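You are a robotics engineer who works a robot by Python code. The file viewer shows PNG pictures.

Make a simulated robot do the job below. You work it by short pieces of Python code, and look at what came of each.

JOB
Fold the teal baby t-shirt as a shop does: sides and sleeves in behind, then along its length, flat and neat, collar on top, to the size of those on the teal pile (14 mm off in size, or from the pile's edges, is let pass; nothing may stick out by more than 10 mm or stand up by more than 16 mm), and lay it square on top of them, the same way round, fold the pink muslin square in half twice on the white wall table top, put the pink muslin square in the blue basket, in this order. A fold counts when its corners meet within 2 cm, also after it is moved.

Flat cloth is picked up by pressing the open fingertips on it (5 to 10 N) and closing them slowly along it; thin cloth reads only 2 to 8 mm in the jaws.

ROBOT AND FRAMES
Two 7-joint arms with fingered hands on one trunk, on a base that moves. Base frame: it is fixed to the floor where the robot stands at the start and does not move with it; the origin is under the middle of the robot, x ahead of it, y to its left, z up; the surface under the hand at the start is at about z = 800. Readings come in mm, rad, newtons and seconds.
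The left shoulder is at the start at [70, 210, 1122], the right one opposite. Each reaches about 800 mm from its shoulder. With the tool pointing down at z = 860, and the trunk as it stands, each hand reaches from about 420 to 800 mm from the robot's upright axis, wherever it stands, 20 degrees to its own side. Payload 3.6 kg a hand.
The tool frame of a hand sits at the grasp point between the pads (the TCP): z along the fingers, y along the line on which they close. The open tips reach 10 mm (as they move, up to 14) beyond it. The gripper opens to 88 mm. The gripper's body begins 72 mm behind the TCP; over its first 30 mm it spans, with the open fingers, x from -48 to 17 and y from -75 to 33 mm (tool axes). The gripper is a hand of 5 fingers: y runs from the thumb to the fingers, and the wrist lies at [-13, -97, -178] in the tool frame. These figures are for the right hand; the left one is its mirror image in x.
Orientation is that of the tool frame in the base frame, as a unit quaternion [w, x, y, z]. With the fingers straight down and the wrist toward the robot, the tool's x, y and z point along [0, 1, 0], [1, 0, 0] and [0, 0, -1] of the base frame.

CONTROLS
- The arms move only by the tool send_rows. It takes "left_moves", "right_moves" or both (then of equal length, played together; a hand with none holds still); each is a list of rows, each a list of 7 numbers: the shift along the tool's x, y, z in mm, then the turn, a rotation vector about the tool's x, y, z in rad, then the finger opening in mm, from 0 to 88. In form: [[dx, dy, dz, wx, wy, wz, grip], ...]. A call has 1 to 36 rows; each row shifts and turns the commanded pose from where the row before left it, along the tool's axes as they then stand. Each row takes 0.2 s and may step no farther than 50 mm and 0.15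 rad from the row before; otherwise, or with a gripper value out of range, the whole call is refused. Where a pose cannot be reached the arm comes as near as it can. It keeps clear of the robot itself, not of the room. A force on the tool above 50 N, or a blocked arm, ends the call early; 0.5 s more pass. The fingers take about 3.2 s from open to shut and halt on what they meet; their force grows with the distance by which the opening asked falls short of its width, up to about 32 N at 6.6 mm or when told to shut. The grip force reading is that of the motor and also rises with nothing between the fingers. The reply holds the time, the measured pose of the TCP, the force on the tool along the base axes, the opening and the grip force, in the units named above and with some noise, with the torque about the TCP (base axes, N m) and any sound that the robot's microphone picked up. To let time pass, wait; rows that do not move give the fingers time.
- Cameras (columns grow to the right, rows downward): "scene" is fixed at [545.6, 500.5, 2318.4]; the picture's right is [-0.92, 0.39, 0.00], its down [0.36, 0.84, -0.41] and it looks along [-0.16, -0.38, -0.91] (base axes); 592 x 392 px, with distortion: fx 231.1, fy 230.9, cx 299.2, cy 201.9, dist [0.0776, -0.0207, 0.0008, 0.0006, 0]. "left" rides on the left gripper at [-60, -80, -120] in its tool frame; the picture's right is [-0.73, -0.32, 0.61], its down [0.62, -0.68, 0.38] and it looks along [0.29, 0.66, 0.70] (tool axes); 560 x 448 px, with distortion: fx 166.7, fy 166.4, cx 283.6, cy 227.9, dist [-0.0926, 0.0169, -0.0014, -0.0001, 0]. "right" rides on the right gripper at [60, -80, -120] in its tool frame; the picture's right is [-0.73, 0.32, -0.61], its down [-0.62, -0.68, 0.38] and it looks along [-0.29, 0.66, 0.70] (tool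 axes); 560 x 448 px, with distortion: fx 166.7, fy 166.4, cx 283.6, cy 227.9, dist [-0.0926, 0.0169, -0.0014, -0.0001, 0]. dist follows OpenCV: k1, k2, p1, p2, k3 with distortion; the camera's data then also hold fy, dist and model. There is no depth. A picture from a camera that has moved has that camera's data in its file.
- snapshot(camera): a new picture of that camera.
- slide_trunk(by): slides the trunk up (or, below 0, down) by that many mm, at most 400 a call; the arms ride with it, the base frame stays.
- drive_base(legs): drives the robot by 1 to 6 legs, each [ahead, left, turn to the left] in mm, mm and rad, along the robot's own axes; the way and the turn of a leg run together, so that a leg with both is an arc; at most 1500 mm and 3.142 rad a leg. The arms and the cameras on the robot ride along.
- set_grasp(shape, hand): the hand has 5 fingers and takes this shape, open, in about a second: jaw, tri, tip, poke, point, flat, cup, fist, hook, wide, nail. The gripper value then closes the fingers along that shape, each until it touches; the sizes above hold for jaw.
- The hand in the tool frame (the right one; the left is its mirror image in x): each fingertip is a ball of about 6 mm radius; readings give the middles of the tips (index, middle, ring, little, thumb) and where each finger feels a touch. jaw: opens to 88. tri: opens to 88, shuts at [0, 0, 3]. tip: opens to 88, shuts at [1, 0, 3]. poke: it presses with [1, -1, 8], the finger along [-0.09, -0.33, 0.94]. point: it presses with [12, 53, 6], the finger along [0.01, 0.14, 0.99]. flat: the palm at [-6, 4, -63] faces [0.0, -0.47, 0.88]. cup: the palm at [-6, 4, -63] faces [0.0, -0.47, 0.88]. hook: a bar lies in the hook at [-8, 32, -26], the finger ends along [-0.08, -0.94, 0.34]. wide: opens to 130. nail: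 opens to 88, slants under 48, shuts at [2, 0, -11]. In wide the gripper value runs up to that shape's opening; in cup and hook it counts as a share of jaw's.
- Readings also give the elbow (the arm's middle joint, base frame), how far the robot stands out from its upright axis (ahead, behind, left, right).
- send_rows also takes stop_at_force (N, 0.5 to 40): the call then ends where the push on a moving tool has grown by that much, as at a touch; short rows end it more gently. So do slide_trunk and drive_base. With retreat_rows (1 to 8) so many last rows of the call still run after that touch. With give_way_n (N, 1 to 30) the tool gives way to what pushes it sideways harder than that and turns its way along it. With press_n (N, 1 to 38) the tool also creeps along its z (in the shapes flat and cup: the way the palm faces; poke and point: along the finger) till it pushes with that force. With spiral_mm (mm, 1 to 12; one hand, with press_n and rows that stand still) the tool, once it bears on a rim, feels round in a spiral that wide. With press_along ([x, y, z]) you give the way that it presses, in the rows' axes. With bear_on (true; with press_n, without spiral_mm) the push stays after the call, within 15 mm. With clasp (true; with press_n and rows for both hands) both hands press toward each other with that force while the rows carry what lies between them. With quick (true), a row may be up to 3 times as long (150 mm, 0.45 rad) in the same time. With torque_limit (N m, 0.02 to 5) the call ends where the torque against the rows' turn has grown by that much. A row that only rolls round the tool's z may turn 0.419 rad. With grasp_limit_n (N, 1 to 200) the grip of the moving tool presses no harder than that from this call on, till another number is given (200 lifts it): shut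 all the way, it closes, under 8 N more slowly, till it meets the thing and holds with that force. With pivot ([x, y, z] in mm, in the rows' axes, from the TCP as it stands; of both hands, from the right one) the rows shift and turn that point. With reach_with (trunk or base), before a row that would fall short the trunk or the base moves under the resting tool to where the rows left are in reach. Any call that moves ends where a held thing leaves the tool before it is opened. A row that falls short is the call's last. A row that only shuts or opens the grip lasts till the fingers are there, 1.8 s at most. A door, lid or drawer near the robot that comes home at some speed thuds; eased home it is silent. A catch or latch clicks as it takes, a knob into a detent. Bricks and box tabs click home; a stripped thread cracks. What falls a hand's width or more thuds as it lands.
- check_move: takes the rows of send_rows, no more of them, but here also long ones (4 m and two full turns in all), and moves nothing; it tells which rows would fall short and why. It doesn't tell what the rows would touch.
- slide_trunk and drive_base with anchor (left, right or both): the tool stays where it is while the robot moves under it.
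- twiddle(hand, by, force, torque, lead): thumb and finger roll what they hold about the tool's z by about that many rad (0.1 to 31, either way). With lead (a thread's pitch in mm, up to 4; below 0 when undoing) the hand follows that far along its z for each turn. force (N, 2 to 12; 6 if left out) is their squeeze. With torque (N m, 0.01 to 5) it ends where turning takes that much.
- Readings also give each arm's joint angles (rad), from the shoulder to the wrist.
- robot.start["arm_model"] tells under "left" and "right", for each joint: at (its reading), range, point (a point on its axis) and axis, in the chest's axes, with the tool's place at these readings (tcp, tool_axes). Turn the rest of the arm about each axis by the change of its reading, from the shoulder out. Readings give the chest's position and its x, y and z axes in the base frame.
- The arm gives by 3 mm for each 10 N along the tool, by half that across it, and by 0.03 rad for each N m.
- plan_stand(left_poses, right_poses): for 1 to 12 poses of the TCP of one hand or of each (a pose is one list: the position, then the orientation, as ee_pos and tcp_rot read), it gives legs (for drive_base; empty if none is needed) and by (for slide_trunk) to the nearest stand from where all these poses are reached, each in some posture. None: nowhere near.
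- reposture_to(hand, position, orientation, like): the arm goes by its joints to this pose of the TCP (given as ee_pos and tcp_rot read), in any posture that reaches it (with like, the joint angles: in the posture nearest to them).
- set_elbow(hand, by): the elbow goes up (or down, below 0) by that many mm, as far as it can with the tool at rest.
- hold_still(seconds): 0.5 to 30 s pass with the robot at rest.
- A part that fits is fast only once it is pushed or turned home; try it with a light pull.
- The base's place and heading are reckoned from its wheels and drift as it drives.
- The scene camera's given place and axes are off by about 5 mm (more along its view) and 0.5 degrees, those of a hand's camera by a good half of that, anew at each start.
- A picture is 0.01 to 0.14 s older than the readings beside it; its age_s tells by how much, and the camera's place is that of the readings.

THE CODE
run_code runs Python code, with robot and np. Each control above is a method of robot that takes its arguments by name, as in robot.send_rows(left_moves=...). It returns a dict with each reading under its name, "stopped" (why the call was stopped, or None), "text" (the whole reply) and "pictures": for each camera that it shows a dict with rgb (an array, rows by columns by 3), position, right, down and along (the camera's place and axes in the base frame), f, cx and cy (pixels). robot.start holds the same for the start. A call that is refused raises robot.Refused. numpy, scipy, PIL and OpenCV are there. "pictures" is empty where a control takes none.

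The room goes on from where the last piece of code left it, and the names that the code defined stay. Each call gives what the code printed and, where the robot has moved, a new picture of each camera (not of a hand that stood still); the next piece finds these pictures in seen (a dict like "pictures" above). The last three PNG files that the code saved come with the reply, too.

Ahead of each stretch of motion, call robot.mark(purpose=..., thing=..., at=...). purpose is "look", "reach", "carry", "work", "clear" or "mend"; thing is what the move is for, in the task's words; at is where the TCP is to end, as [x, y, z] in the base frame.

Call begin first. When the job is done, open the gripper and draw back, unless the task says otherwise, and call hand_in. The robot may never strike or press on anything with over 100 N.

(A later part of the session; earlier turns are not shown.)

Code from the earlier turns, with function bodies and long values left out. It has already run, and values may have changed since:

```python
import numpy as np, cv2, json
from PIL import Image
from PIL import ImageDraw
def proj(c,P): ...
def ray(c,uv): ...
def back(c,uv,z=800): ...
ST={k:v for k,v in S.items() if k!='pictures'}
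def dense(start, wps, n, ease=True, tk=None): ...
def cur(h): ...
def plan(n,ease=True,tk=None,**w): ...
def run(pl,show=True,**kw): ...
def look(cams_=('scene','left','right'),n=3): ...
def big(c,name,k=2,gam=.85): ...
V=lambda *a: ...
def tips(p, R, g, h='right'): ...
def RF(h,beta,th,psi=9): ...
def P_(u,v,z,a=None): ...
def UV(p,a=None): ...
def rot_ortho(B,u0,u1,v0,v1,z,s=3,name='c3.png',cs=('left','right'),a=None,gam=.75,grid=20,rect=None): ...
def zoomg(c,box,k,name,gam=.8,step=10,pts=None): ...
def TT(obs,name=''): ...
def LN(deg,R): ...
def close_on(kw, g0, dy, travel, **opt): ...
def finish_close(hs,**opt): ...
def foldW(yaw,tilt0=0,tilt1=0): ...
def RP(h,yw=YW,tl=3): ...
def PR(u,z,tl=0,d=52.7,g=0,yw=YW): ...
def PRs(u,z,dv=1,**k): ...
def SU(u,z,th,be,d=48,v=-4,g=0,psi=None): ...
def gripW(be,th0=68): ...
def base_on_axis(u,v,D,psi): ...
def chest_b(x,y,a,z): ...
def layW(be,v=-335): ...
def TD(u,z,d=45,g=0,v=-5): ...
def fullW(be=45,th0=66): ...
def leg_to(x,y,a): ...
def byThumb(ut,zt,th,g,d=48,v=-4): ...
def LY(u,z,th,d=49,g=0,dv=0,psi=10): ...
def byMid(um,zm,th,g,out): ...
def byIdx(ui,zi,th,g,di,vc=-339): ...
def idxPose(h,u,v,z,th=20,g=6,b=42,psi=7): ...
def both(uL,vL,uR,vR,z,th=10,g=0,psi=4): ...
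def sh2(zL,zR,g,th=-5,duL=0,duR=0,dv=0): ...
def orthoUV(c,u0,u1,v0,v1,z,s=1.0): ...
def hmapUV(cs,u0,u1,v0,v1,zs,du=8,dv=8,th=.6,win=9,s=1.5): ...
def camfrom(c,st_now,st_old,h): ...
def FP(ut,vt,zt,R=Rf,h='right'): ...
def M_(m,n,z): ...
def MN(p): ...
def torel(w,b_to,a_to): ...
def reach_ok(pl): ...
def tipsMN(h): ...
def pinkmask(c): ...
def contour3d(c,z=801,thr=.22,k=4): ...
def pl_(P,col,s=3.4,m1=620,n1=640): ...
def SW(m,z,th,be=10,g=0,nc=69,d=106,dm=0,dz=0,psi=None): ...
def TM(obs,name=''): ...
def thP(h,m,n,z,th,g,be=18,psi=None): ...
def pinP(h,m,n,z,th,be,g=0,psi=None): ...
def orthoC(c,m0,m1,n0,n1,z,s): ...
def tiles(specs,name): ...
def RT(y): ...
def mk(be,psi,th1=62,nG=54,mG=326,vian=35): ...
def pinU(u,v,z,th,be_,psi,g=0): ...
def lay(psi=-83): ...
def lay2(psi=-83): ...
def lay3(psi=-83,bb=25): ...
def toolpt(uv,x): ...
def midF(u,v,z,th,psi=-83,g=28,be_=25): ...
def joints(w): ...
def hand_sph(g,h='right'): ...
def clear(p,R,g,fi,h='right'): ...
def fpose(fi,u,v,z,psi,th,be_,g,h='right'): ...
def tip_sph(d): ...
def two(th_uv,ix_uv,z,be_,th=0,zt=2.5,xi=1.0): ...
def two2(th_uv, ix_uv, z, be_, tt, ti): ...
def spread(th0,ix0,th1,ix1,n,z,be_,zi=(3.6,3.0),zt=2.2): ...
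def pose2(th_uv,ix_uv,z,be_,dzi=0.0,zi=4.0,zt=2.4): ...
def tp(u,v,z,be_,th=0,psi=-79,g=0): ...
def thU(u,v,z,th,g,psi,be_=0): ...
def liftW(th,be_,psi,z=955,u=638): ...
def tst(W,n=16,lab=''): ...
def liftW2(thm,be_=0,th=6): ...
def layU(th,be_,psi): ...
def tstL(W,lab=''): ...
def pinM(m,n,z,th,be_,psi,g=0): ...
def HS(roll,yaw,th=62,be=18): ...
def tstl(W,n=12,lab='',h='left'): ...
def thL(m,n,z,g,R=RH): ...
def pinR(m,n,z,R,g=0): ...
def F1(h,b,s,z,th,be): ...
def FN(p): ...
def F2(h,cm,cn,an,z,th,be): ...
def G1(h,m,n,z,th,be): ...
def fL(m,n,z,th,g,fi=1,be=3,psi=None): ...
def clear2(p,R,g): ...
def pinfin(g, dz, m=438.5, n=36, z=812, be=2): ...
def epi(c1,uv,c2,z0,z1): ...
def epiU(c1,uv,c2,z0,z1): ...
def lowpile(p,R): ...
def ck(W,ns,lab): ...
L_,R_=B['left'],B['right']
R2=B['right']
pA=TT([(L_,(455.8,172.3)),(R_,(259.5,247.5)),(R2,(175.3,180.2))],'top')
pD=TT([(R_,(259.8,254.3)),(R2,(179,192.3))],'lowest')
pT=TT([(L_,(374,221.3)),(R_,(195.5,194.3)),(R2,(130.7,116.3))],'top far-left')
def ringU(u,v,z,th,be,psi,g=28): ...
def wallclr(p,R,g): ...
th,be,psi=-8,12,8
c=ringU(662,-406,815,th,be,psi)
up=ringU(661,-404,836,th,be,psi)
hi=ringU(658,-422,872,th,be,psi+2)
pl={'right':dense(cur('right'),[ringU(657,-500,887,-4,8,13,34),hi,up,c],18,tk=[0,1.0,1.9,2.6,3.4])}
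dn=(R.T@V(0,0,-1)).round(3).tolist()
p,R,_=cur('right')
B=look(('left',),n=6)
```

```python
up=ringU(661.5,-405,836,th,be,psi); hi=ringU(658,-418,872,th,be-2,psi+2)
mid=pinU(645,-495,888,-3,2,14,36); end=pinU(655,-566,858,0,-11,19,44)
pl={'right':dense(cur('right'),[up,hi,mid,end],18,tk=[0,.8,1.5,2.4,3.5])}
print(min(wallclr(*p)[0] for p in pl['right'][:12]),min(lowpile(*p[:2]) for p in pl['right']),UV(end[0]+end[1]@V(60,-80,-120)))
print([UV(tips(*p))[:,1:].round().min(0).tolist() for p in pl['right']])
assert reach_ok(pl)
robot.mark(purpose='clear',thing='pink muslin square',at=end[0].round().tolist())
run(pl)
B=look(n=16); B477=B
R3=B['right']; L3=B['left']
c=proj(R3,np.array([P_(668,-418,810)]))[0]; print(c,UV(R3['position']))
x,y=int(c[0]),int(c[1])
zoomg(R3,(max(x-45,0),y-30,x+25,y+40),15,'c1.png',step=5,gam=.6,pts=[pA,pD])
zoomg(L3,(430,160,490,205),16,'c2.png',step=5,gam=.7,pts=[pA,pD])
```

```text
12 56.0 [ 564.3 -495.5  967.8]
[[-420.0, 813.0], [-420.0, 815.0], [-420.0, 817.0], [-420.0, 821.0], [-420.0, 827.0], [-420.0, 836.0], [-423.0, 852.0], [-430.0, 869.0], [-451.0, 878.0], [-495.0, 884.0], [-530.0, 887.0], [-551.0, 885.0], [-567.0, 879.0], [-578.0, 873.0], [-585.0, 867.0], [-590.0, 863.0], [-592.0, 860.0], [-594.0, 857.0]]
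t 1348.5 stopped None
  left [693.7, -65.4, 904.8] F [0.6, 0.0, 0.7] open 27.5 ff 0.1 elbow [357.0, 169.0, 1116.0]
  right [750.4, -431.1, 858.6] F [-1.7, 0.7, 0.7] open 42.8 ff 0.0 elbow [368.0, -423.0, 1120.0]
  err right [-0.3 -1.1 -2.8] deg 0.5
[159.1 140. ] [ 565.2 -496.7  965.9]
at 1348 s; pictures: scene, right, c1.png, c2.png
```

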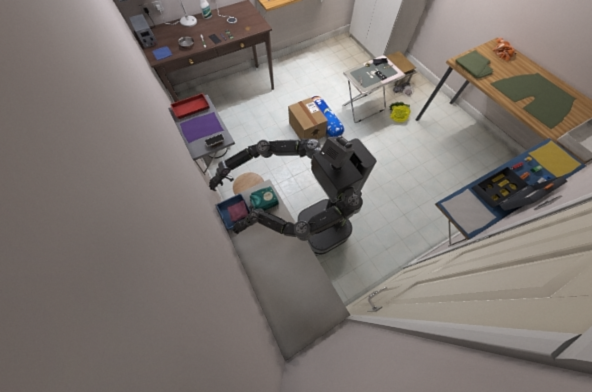

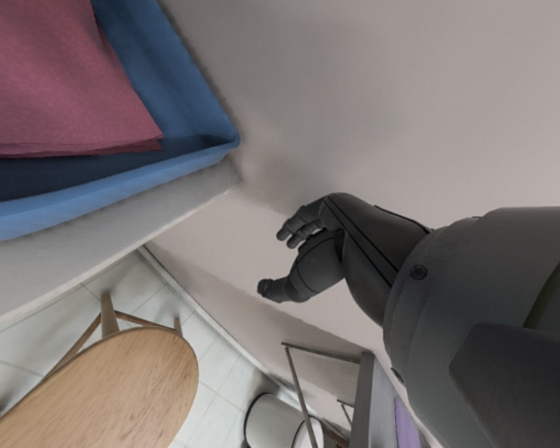

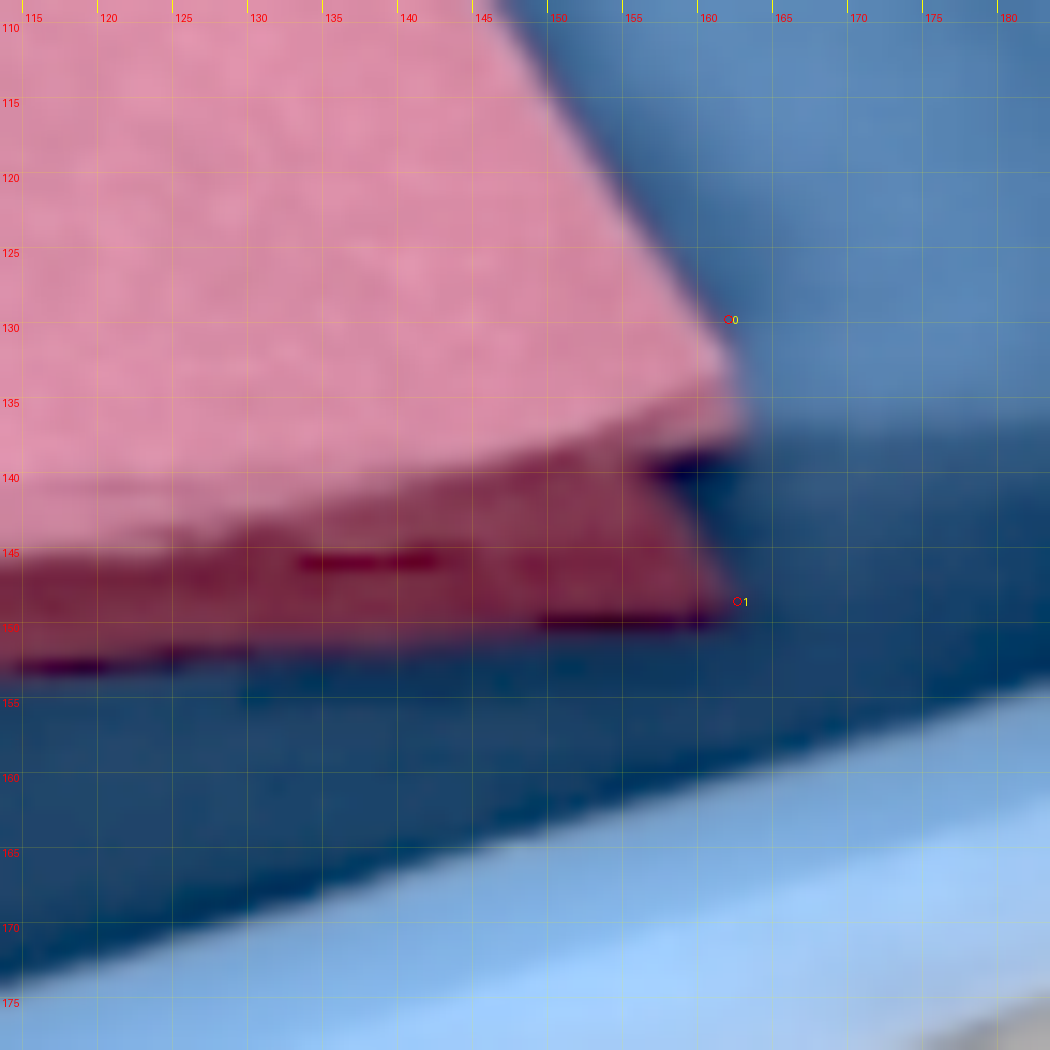

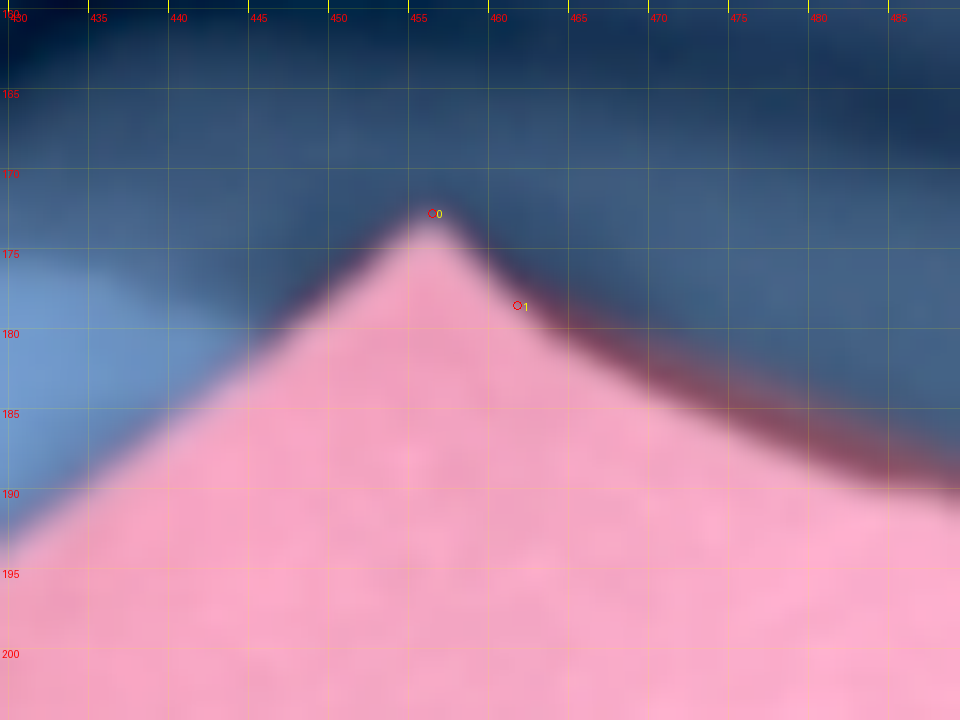

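```python
fr=[robot.snapshot(camera='right')['pictures']['right']['rgb'].astype(float) for i in range(40)]
M=np.mean(fr,0); M3=M
Y=M@np.array([.299,.587,.114])
def enh(Y,box,k,lo,hi,name,us=0.8):
    im=Y[box[1]:box[3],box[0]:box[2]]
    im=cv2.resize(im,None,fx=k,fy=k,interpolation=cv2.INTER_CUBIC)
    bl=cv2.GaussianBlur(im,(0,0),k); im=im+us*(im-bl)
    im=np.clip((im-lo)/(hi-lo),0,1)
    J=Image.fromarray((im*255).astype(np.uint8)).convert('RGB'); d=ImageDraw.Draw(J)
    for x in range(int(np.ceil(box[0]/10))*10,box[2],10): d.line([((x-box[0]+.5)*k,0),((x-box[0]+.5)*k,8)],fill=(255,0,0)); d.text(((x-box[0]+.5)*k+2,8),str(x),fill=(255,0,0))
    for y in range(int(np.ceil(box[1]/5))*5,box[3],5): d.line([(0,(y-box[1]+.5)*k),(8,(y-box[1]+.5)*k)],fill=(255,0,0)); d.text((10,(y-box[1]+.5)*k-5),str(y),fill=(255,0,0))
    J.save(name)
print(Y[134:154,140:166:2].round().astype(int))
enh(Y,(100,120,175,165),16,25,75,'c1.png')
enh(Y,(0,120,175,175),8,20,100,'c2.png')
enh(M,(0,120,175,175),8,10,140,'c3.png')
pA2=TT([(L3,(456.2,172.6)),(R3,(162.3,132.5))],'top')
pD2=TT([(R_,(259.8,254.3)),(R2,(179,192.3)),(R3,(163,149.6))],'lowest')
print(np.linalg.norm(pA2-pD2),UV(pA2),UV(pD2))
```

```text
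[[90 92 93 94 92 92 91 90 89 87 79 69 62]
 [90 92 92 94 92 91 93 89 87 77 71 69 62]
 [91 91 93 93 91 92 94 87 74 67 70 70 59]
 [92 90 92 92 91 92 87 68 62 66 70 64 55]
 [89 91 92 91 84 76 62 57 58 60 53 48 49]
 [84 86 83 75 61 53 51 54 47 40 34 38 45]
 [73 69 62 56 49 47 48 52 43 32 32 37 44]
 [65 56 51 49 48 48 49 51 46 37 34 38 44]
 [55 53 50 49 51 48 50 51 49 42 36 39 43]
 [52 52 51 52 51 49 50 50 49 45 38 38 42]
 [53 51 51 53 50 49 49 48 47 46 40 38 41]
 [48 43 44 50 48 47 46 46 45 46 42 39 41]
 [39 38 43 47 45 44 45 45 45 46 45 40 41]
 [45 45 45 45 46 44 46 45 46 48 45 42 41]
 [47 46 45 45 46 45 46 45 45 46 43 41 41]
 [46 45 44 43 44 42 43 42 41 42 38 38 40]
 [45 44 43 42 41 34 32 30 31 33 33 36 39]
 [44 41 41 39 39 37 37 36 36 37 38 38 39]
 [40 38 38 38 38 38 38 38 38 38 39 40 40]
 [38 37 38 38 38 38 38 38 39 38 39 40 40]]
top [ 672. -416.  818.] [[0.6, 0.4], [0.8, -0.4]]
lowest [ 670. -423.  802.] [[0.1, -0.1], [0.1, 0.4], [-0.1, -0.5]]
17.253982881418015 [ 671.6 -415.9  817.6] [ 670.  -423.4  802.2]
at 1348 s; pictures: c1.png, c2.png, c3.png
```

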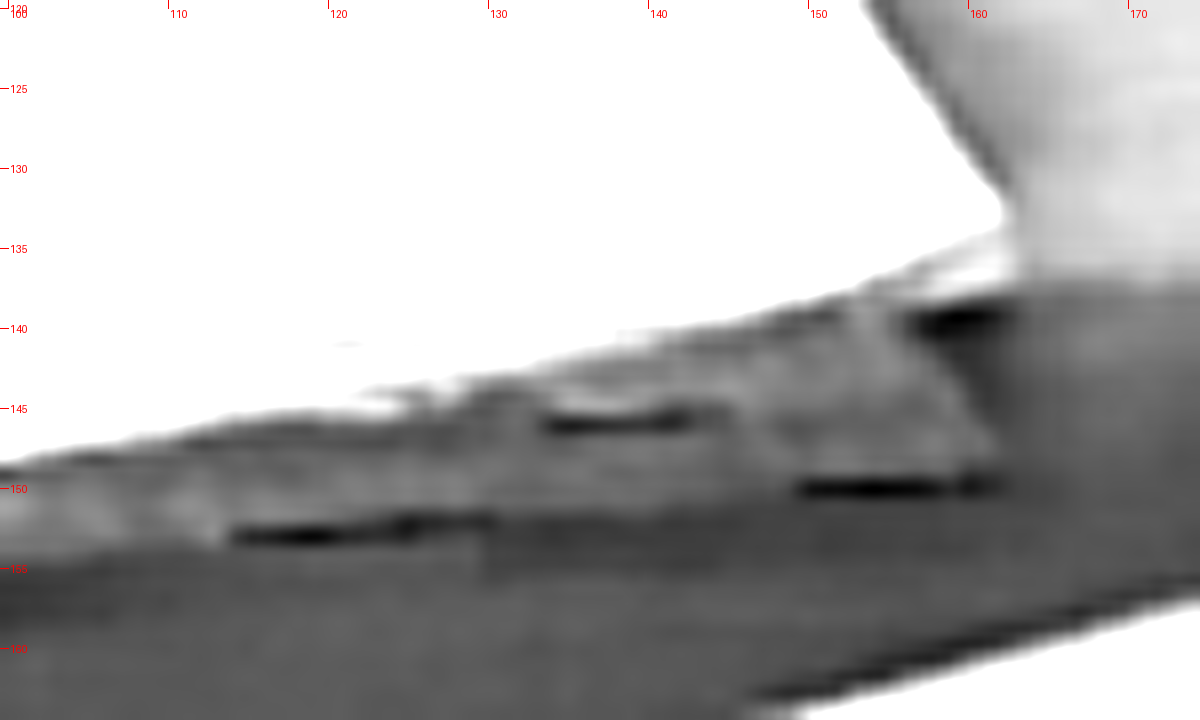

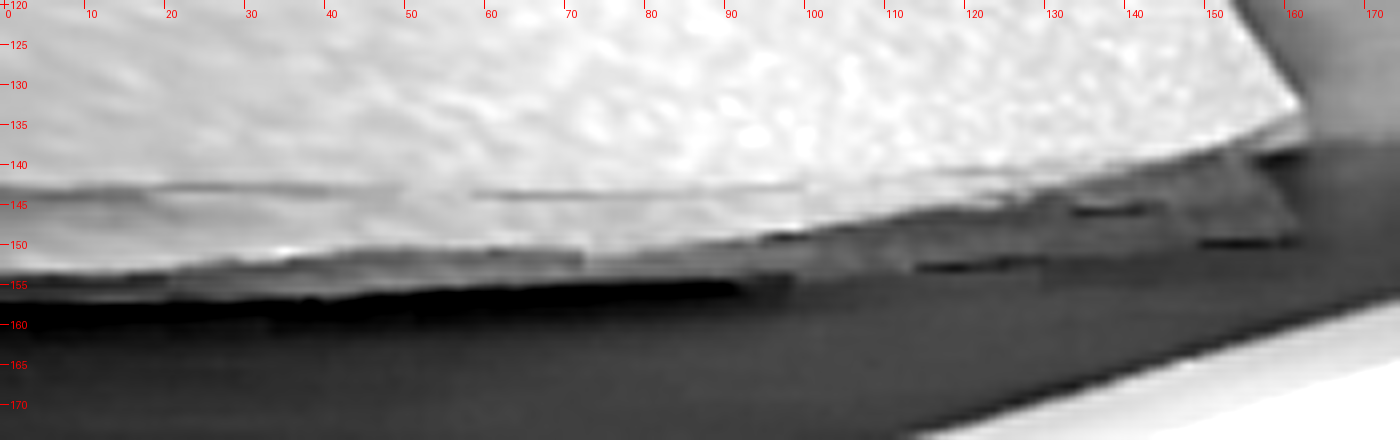

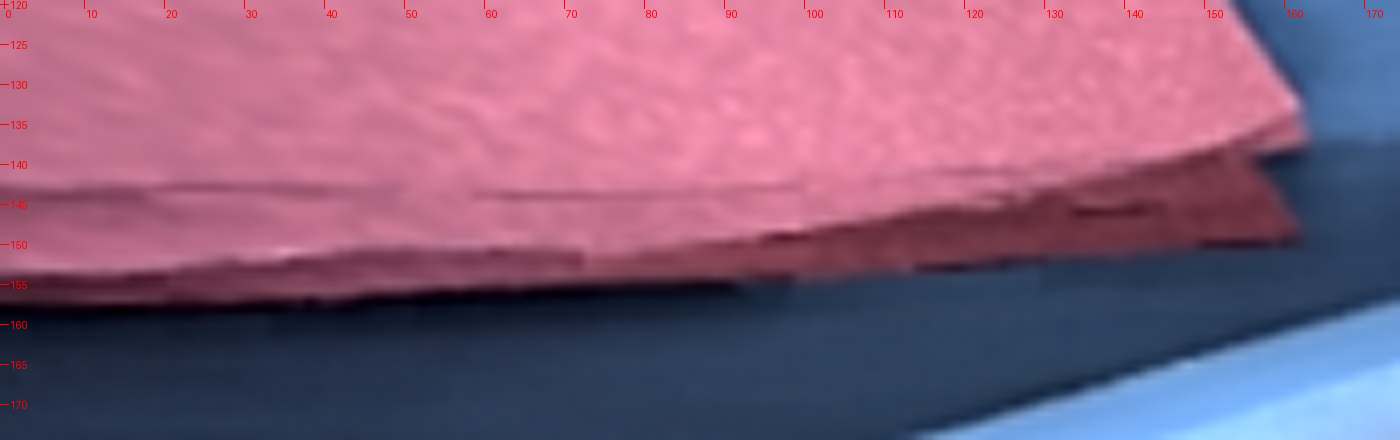

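```python
for z in (804,807,810): print(z,UV(back(R2,np.array([[132.5,125.]]),z)))
w=(P_(655,-62,880),RF('left',0,8,2),50)
print(UV(w[0]+w[1]@V(-60,-80,-120)))
pl=plan(10,left=[w]); assert reach_ok(pl)
robot.mark(purpose='clear',thing='blue basket',at=w[0].round().tolist())
run(pl)
B=look(('left',),n=24); L4=B['left']
c=proj(L4,np.array([P_(700,-305,812)]))[0]; print(c,UV(L4['position']))
x,y=int(c[0]),int(c[1])
zoomg(L4,(x-25,y-30,x+45,y+35),15,'c1.png',step=5,gam=.7,pts=[pT,P_(701,-305,805),P_(697,-315,805)])
zoomg(L4,(x-50,max(y-80,0),min(x+150,560),y+120),5,'c2.png',gam=.7)
```

```text
804 [[ 702.6 -301.6  804. ]]
807 [[ 700.4 -304.8  807. ]]
810 [[ 698.2 -307.9  810. ]]
[ 550.9 -106.3  987.7]
t 1351.0 stopped None
  left [654.1, 64.5, 880.9] F [0.7, -0.4, 1.0] open 49.6 ff 0.0 elbow [331.0, 274.0, 1120.0]
  right [750.2, -431.1, 858.7] F [-1.5, 0.9, 0.8] open 42.8 ff 0.1 elbow [368.0, -422.0, 1120.0]
  err left [-0.7  0.4  0.9] deg 0.3
[439.9 119.1] [ 549.6 -105.1  987.6]
at 1351 s; pictures: scene, left, c1.png, c2.png
```

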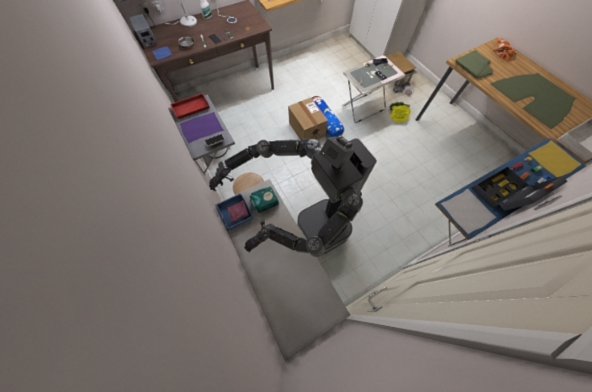

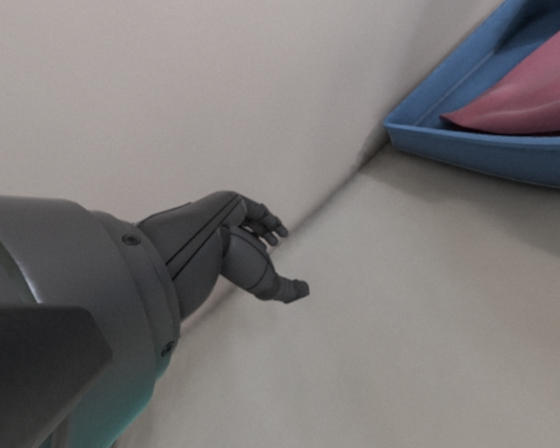

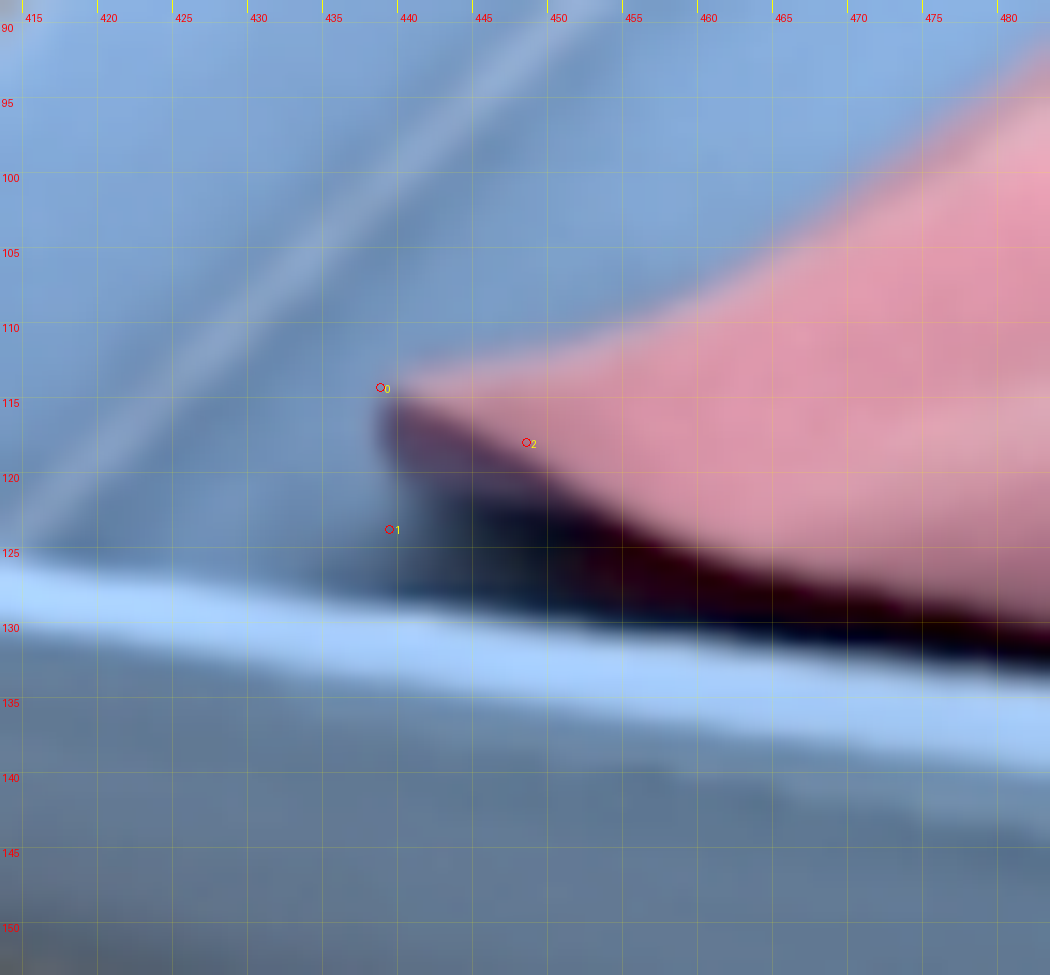

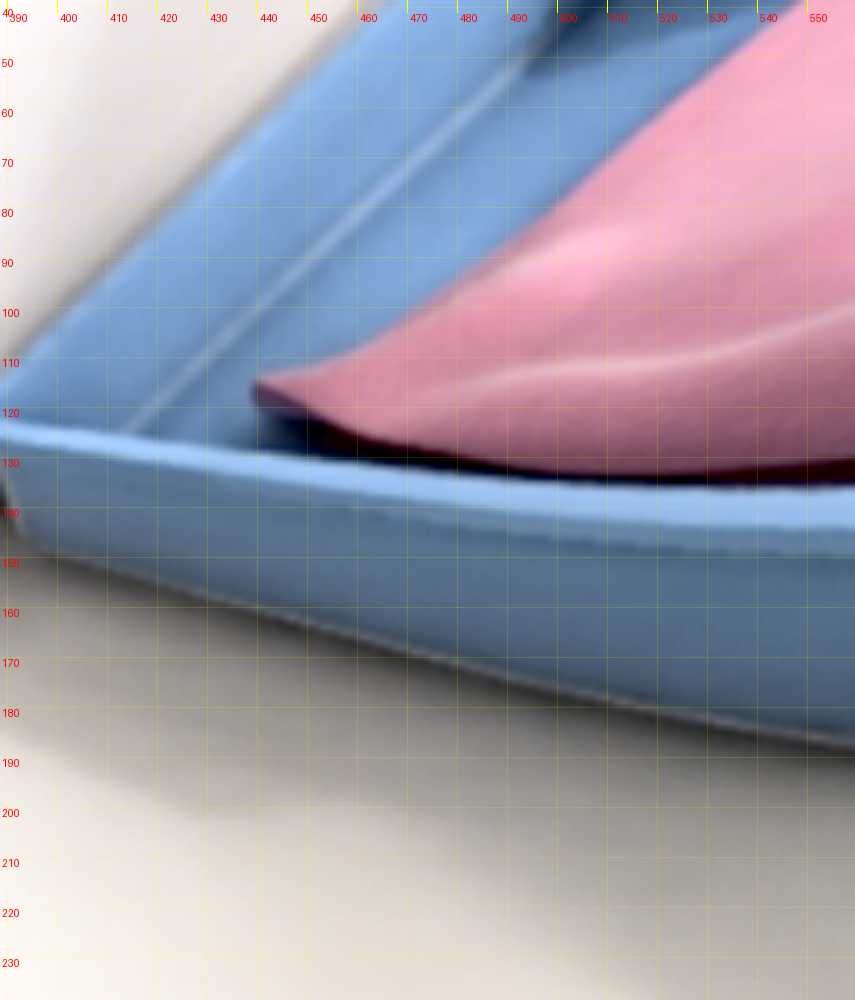

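```python
a1=TT([(R_,(259.5,247.5)),(R2,(175.3,180.2))],'A pre, right only'); d1=TT([(R_,(259.8,254.3)),(R2,(179,192.3))],'D right only')
a2=TT([(L_,(455.8,172.3)),(R2,(175.3,180.2))],'A pre, L+R2')
print(UV(a1),UV(a2),UV(d1),np.linalg.norm(a1-d1),np.linalg.norm(a2-d1))
print(proj(L4,np.array([pA2,pD2])), proj(R3,np.array([a1,a2,d1])))
# pixel scale check: angle between A and D rays in R3 times range
ra=ray(R3,np.array([[162.3,132.5],[163,149.6],[163.5,137.5]])); rng=np.linalg.norm(pA2-R3['position'])
print('A-D across view',np.arccos(ra[0]@ra[1]/np.linalg.norm(ra[0])/np.linalg.norm(ra[1]))*rng, 'along view',np.linalg.norm(pD2-R3['position'])-rng)
for zD in (802,803,804,805): print(zD,np.linalg.norm(back(R3,np.array([[163,149.6]]),zD)[0]-pA2).round(1))
S=look(('scene',),n=24)['scene']
zoomg(S,(205,160,300,245),11,'c1.png',step=20,gam=.7)
```

```text
A pre, right only [ 671. -415.  819.] [[-0.0, 0.0], [0.0, -0.0]]
D right only [ 670. -423.  803.] [[0.1, -0.2], [-0.2, 0.1]]
A pre, L+R2 [ 671. -415.  819.] [[0.6, 0.4], [0.4, -0.4]]
[ 670.8 -414.5  818.8] [ 671.3 -414.6  819.4] [ 669.8 -423.2  802.8] 18.18788166459413 18.69450702189619
[[616.2 -16.6]
 [614.    1.1]] [[161.6 130.1]
 [162.3 129.7]
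 [162.7 148.6]]
A-D across view 14.843200567140173 along view 8.195458994238805
802 17.6
803 17.0
804 16.5
805 16.1
at 1351 s; pictures: c1.png
```

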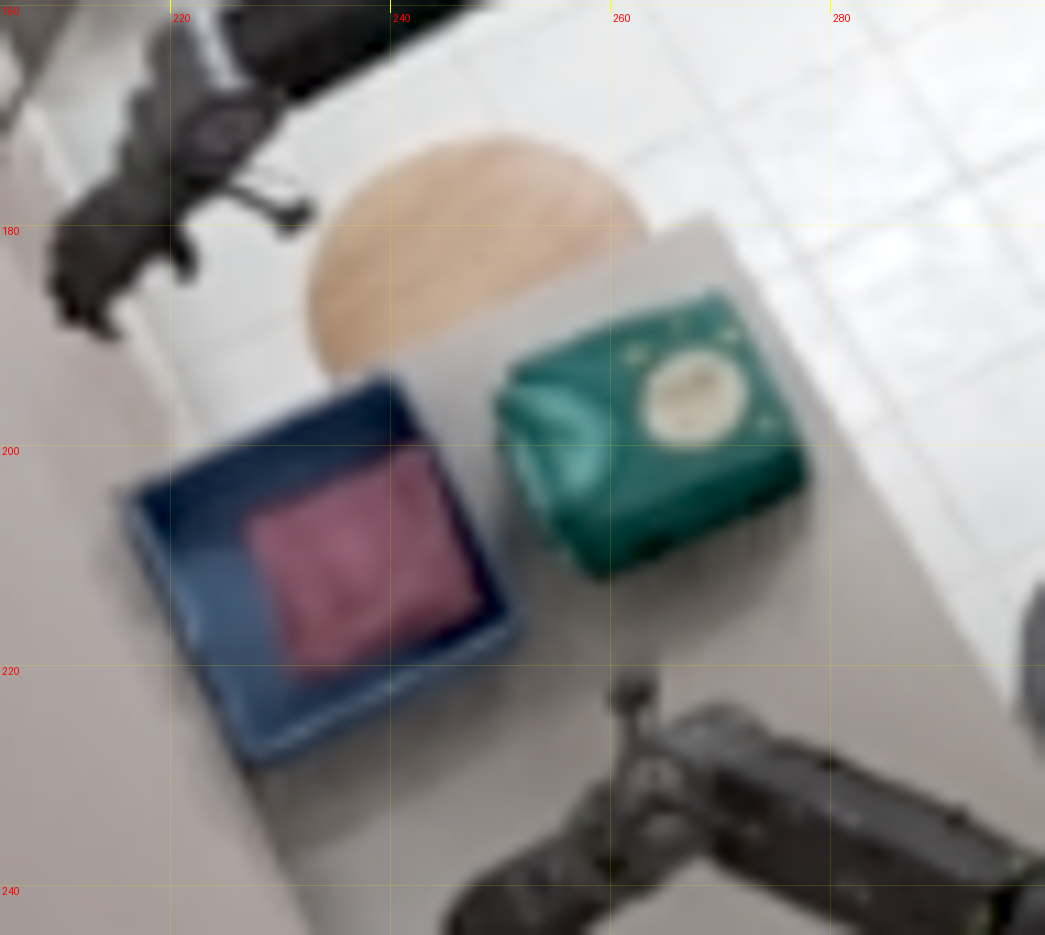

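```python
wr=(P_(450,-520,950),RF('right',4,0,6),88); wl=(P_(450,-110,950),RF('left',4,0,0),88)
mr=(P_(570,-560,915),RF('right',-4,0,13),66); ml=(P_(560,-80,925),RF('left',2,4,1),69)
pl=plan(14,tk=[0,1,2.1],right=[mr,wr],left=[ml,wl])
print(min(lowpile(*p[:2]) for p in pl['right']))
assert reach_ok(pl)
robot.mark(purpose='clear',thing='both hands, job done',at=wr[0].round().tolist())
run(pl)
B=look(n=10); B478=B
rot_ortho(B,310,560,-440,-210,866,s=3,name='c3.png',gam=.6)
big(B['left'],'c1.png'); big(B['right'],'c2.png')
```

```text
80.0
t 1355.0 stopped None
  left [462.9, -22.8, 950.6] F [1.1, 0.0, 0.6] open 87.4 ff 0.1 elbow [329.0, 275.0, 1228.0]
  right [540.9, -425.1, 949.4] F [-1.3, 0.1, 0.7] open 85.0 ff 0.0 elbow [176.0, -570.0, 1169.0]
  err right [-0.1 -0.5 -0.6] deg 0.3
  err left [ 0.2 -0.7  0.6] deg 0.3
at 1355 s; pictures: scene, right, left, c3.png, c1.png, c2.png
```

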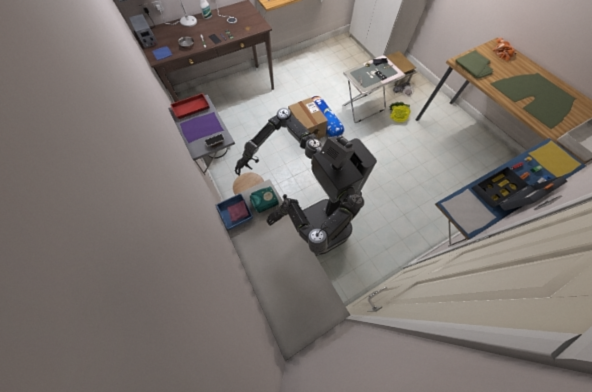

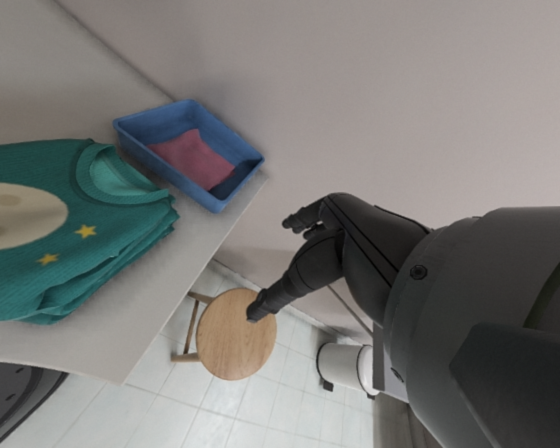

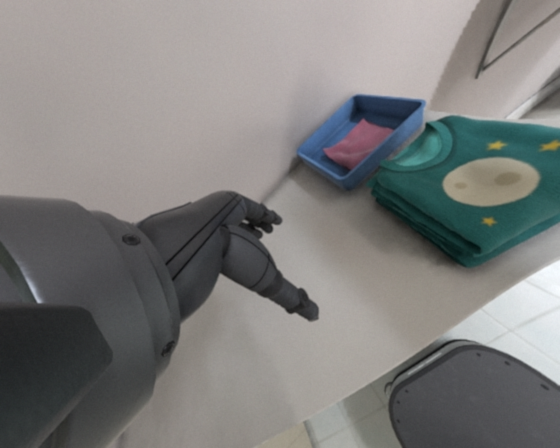

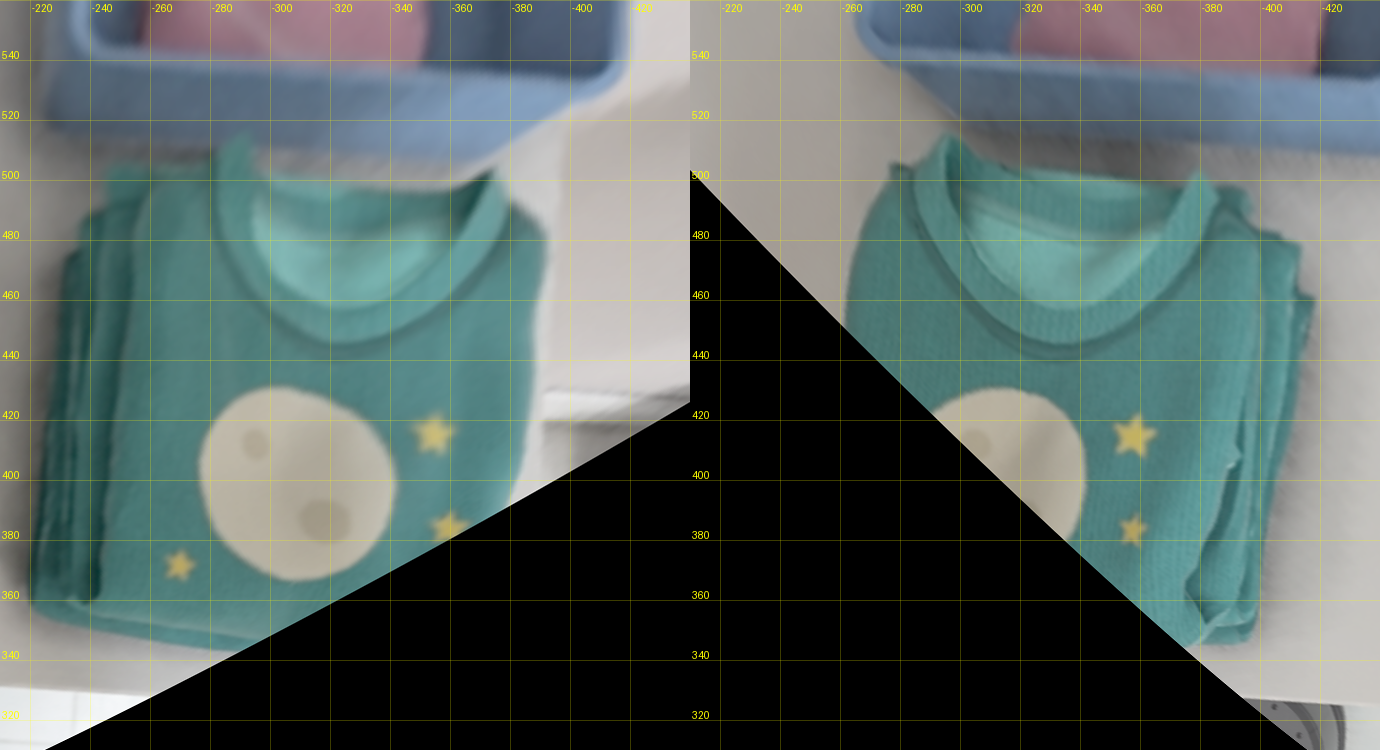

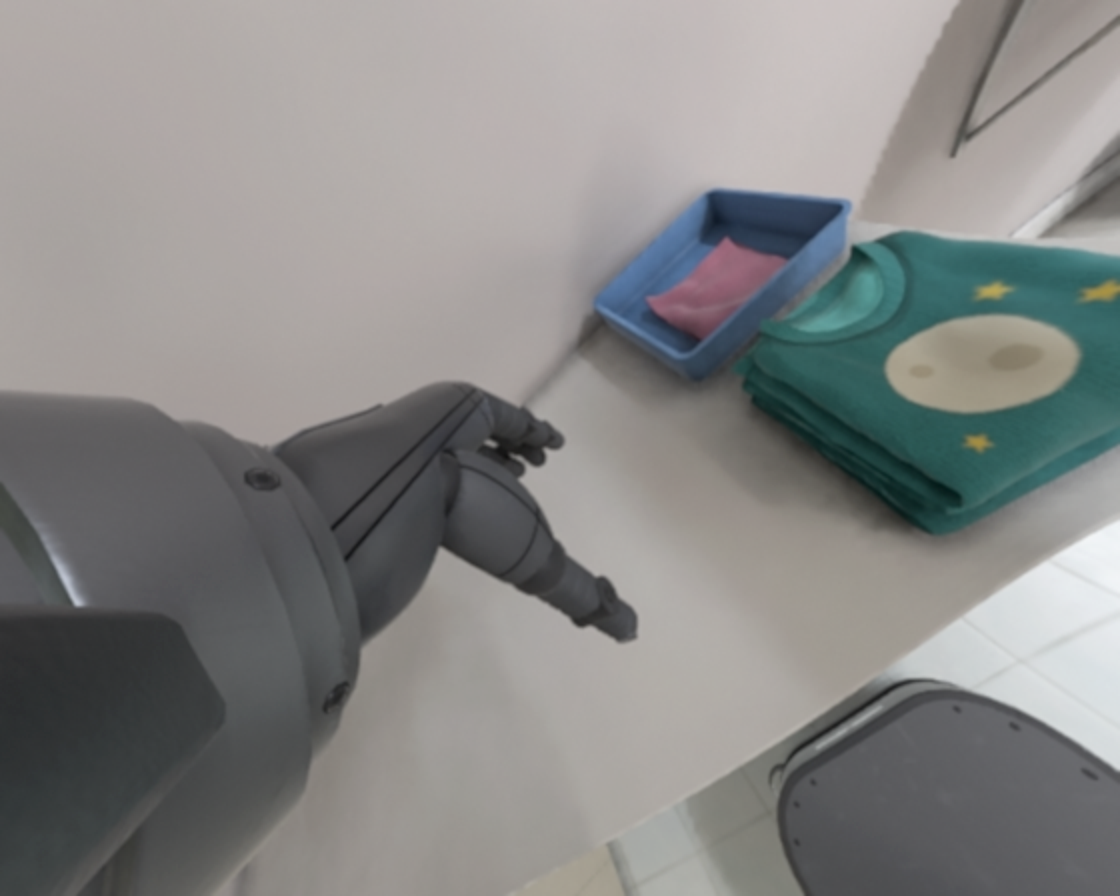

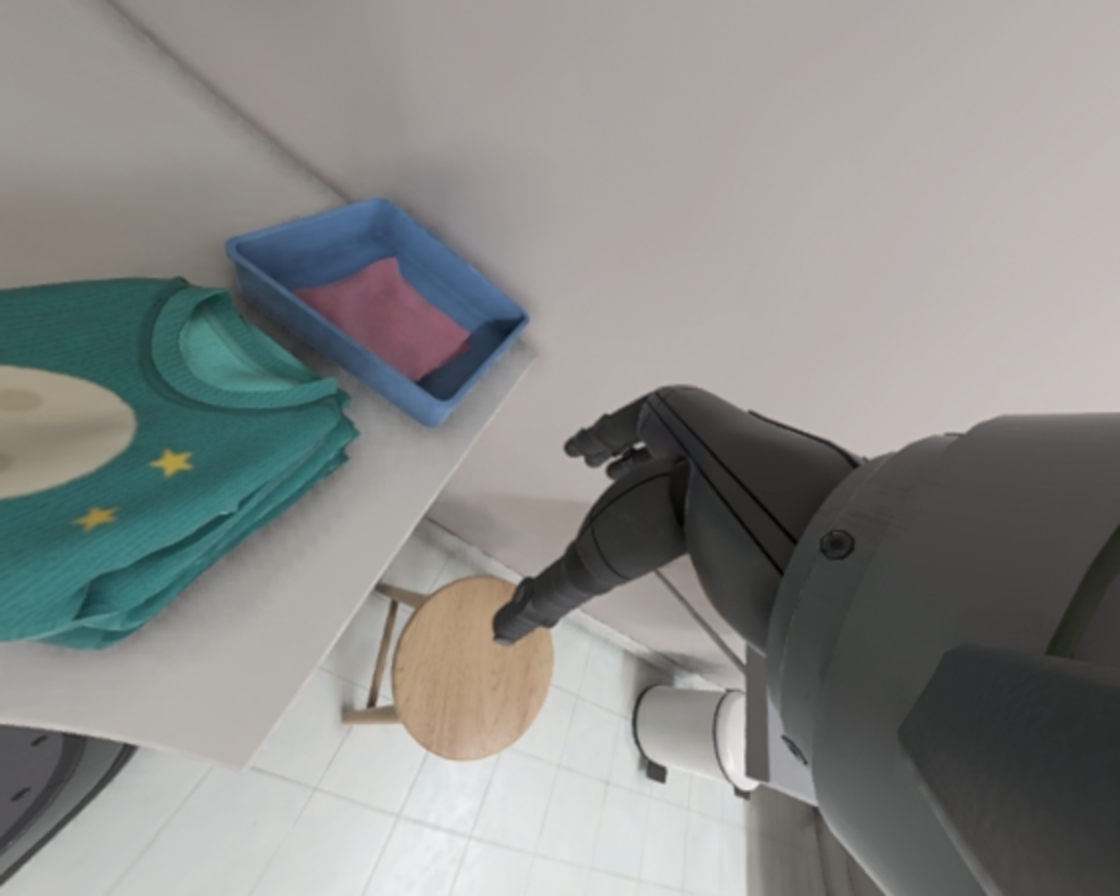

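Request:
hand_in()

```text
Handed in.
```

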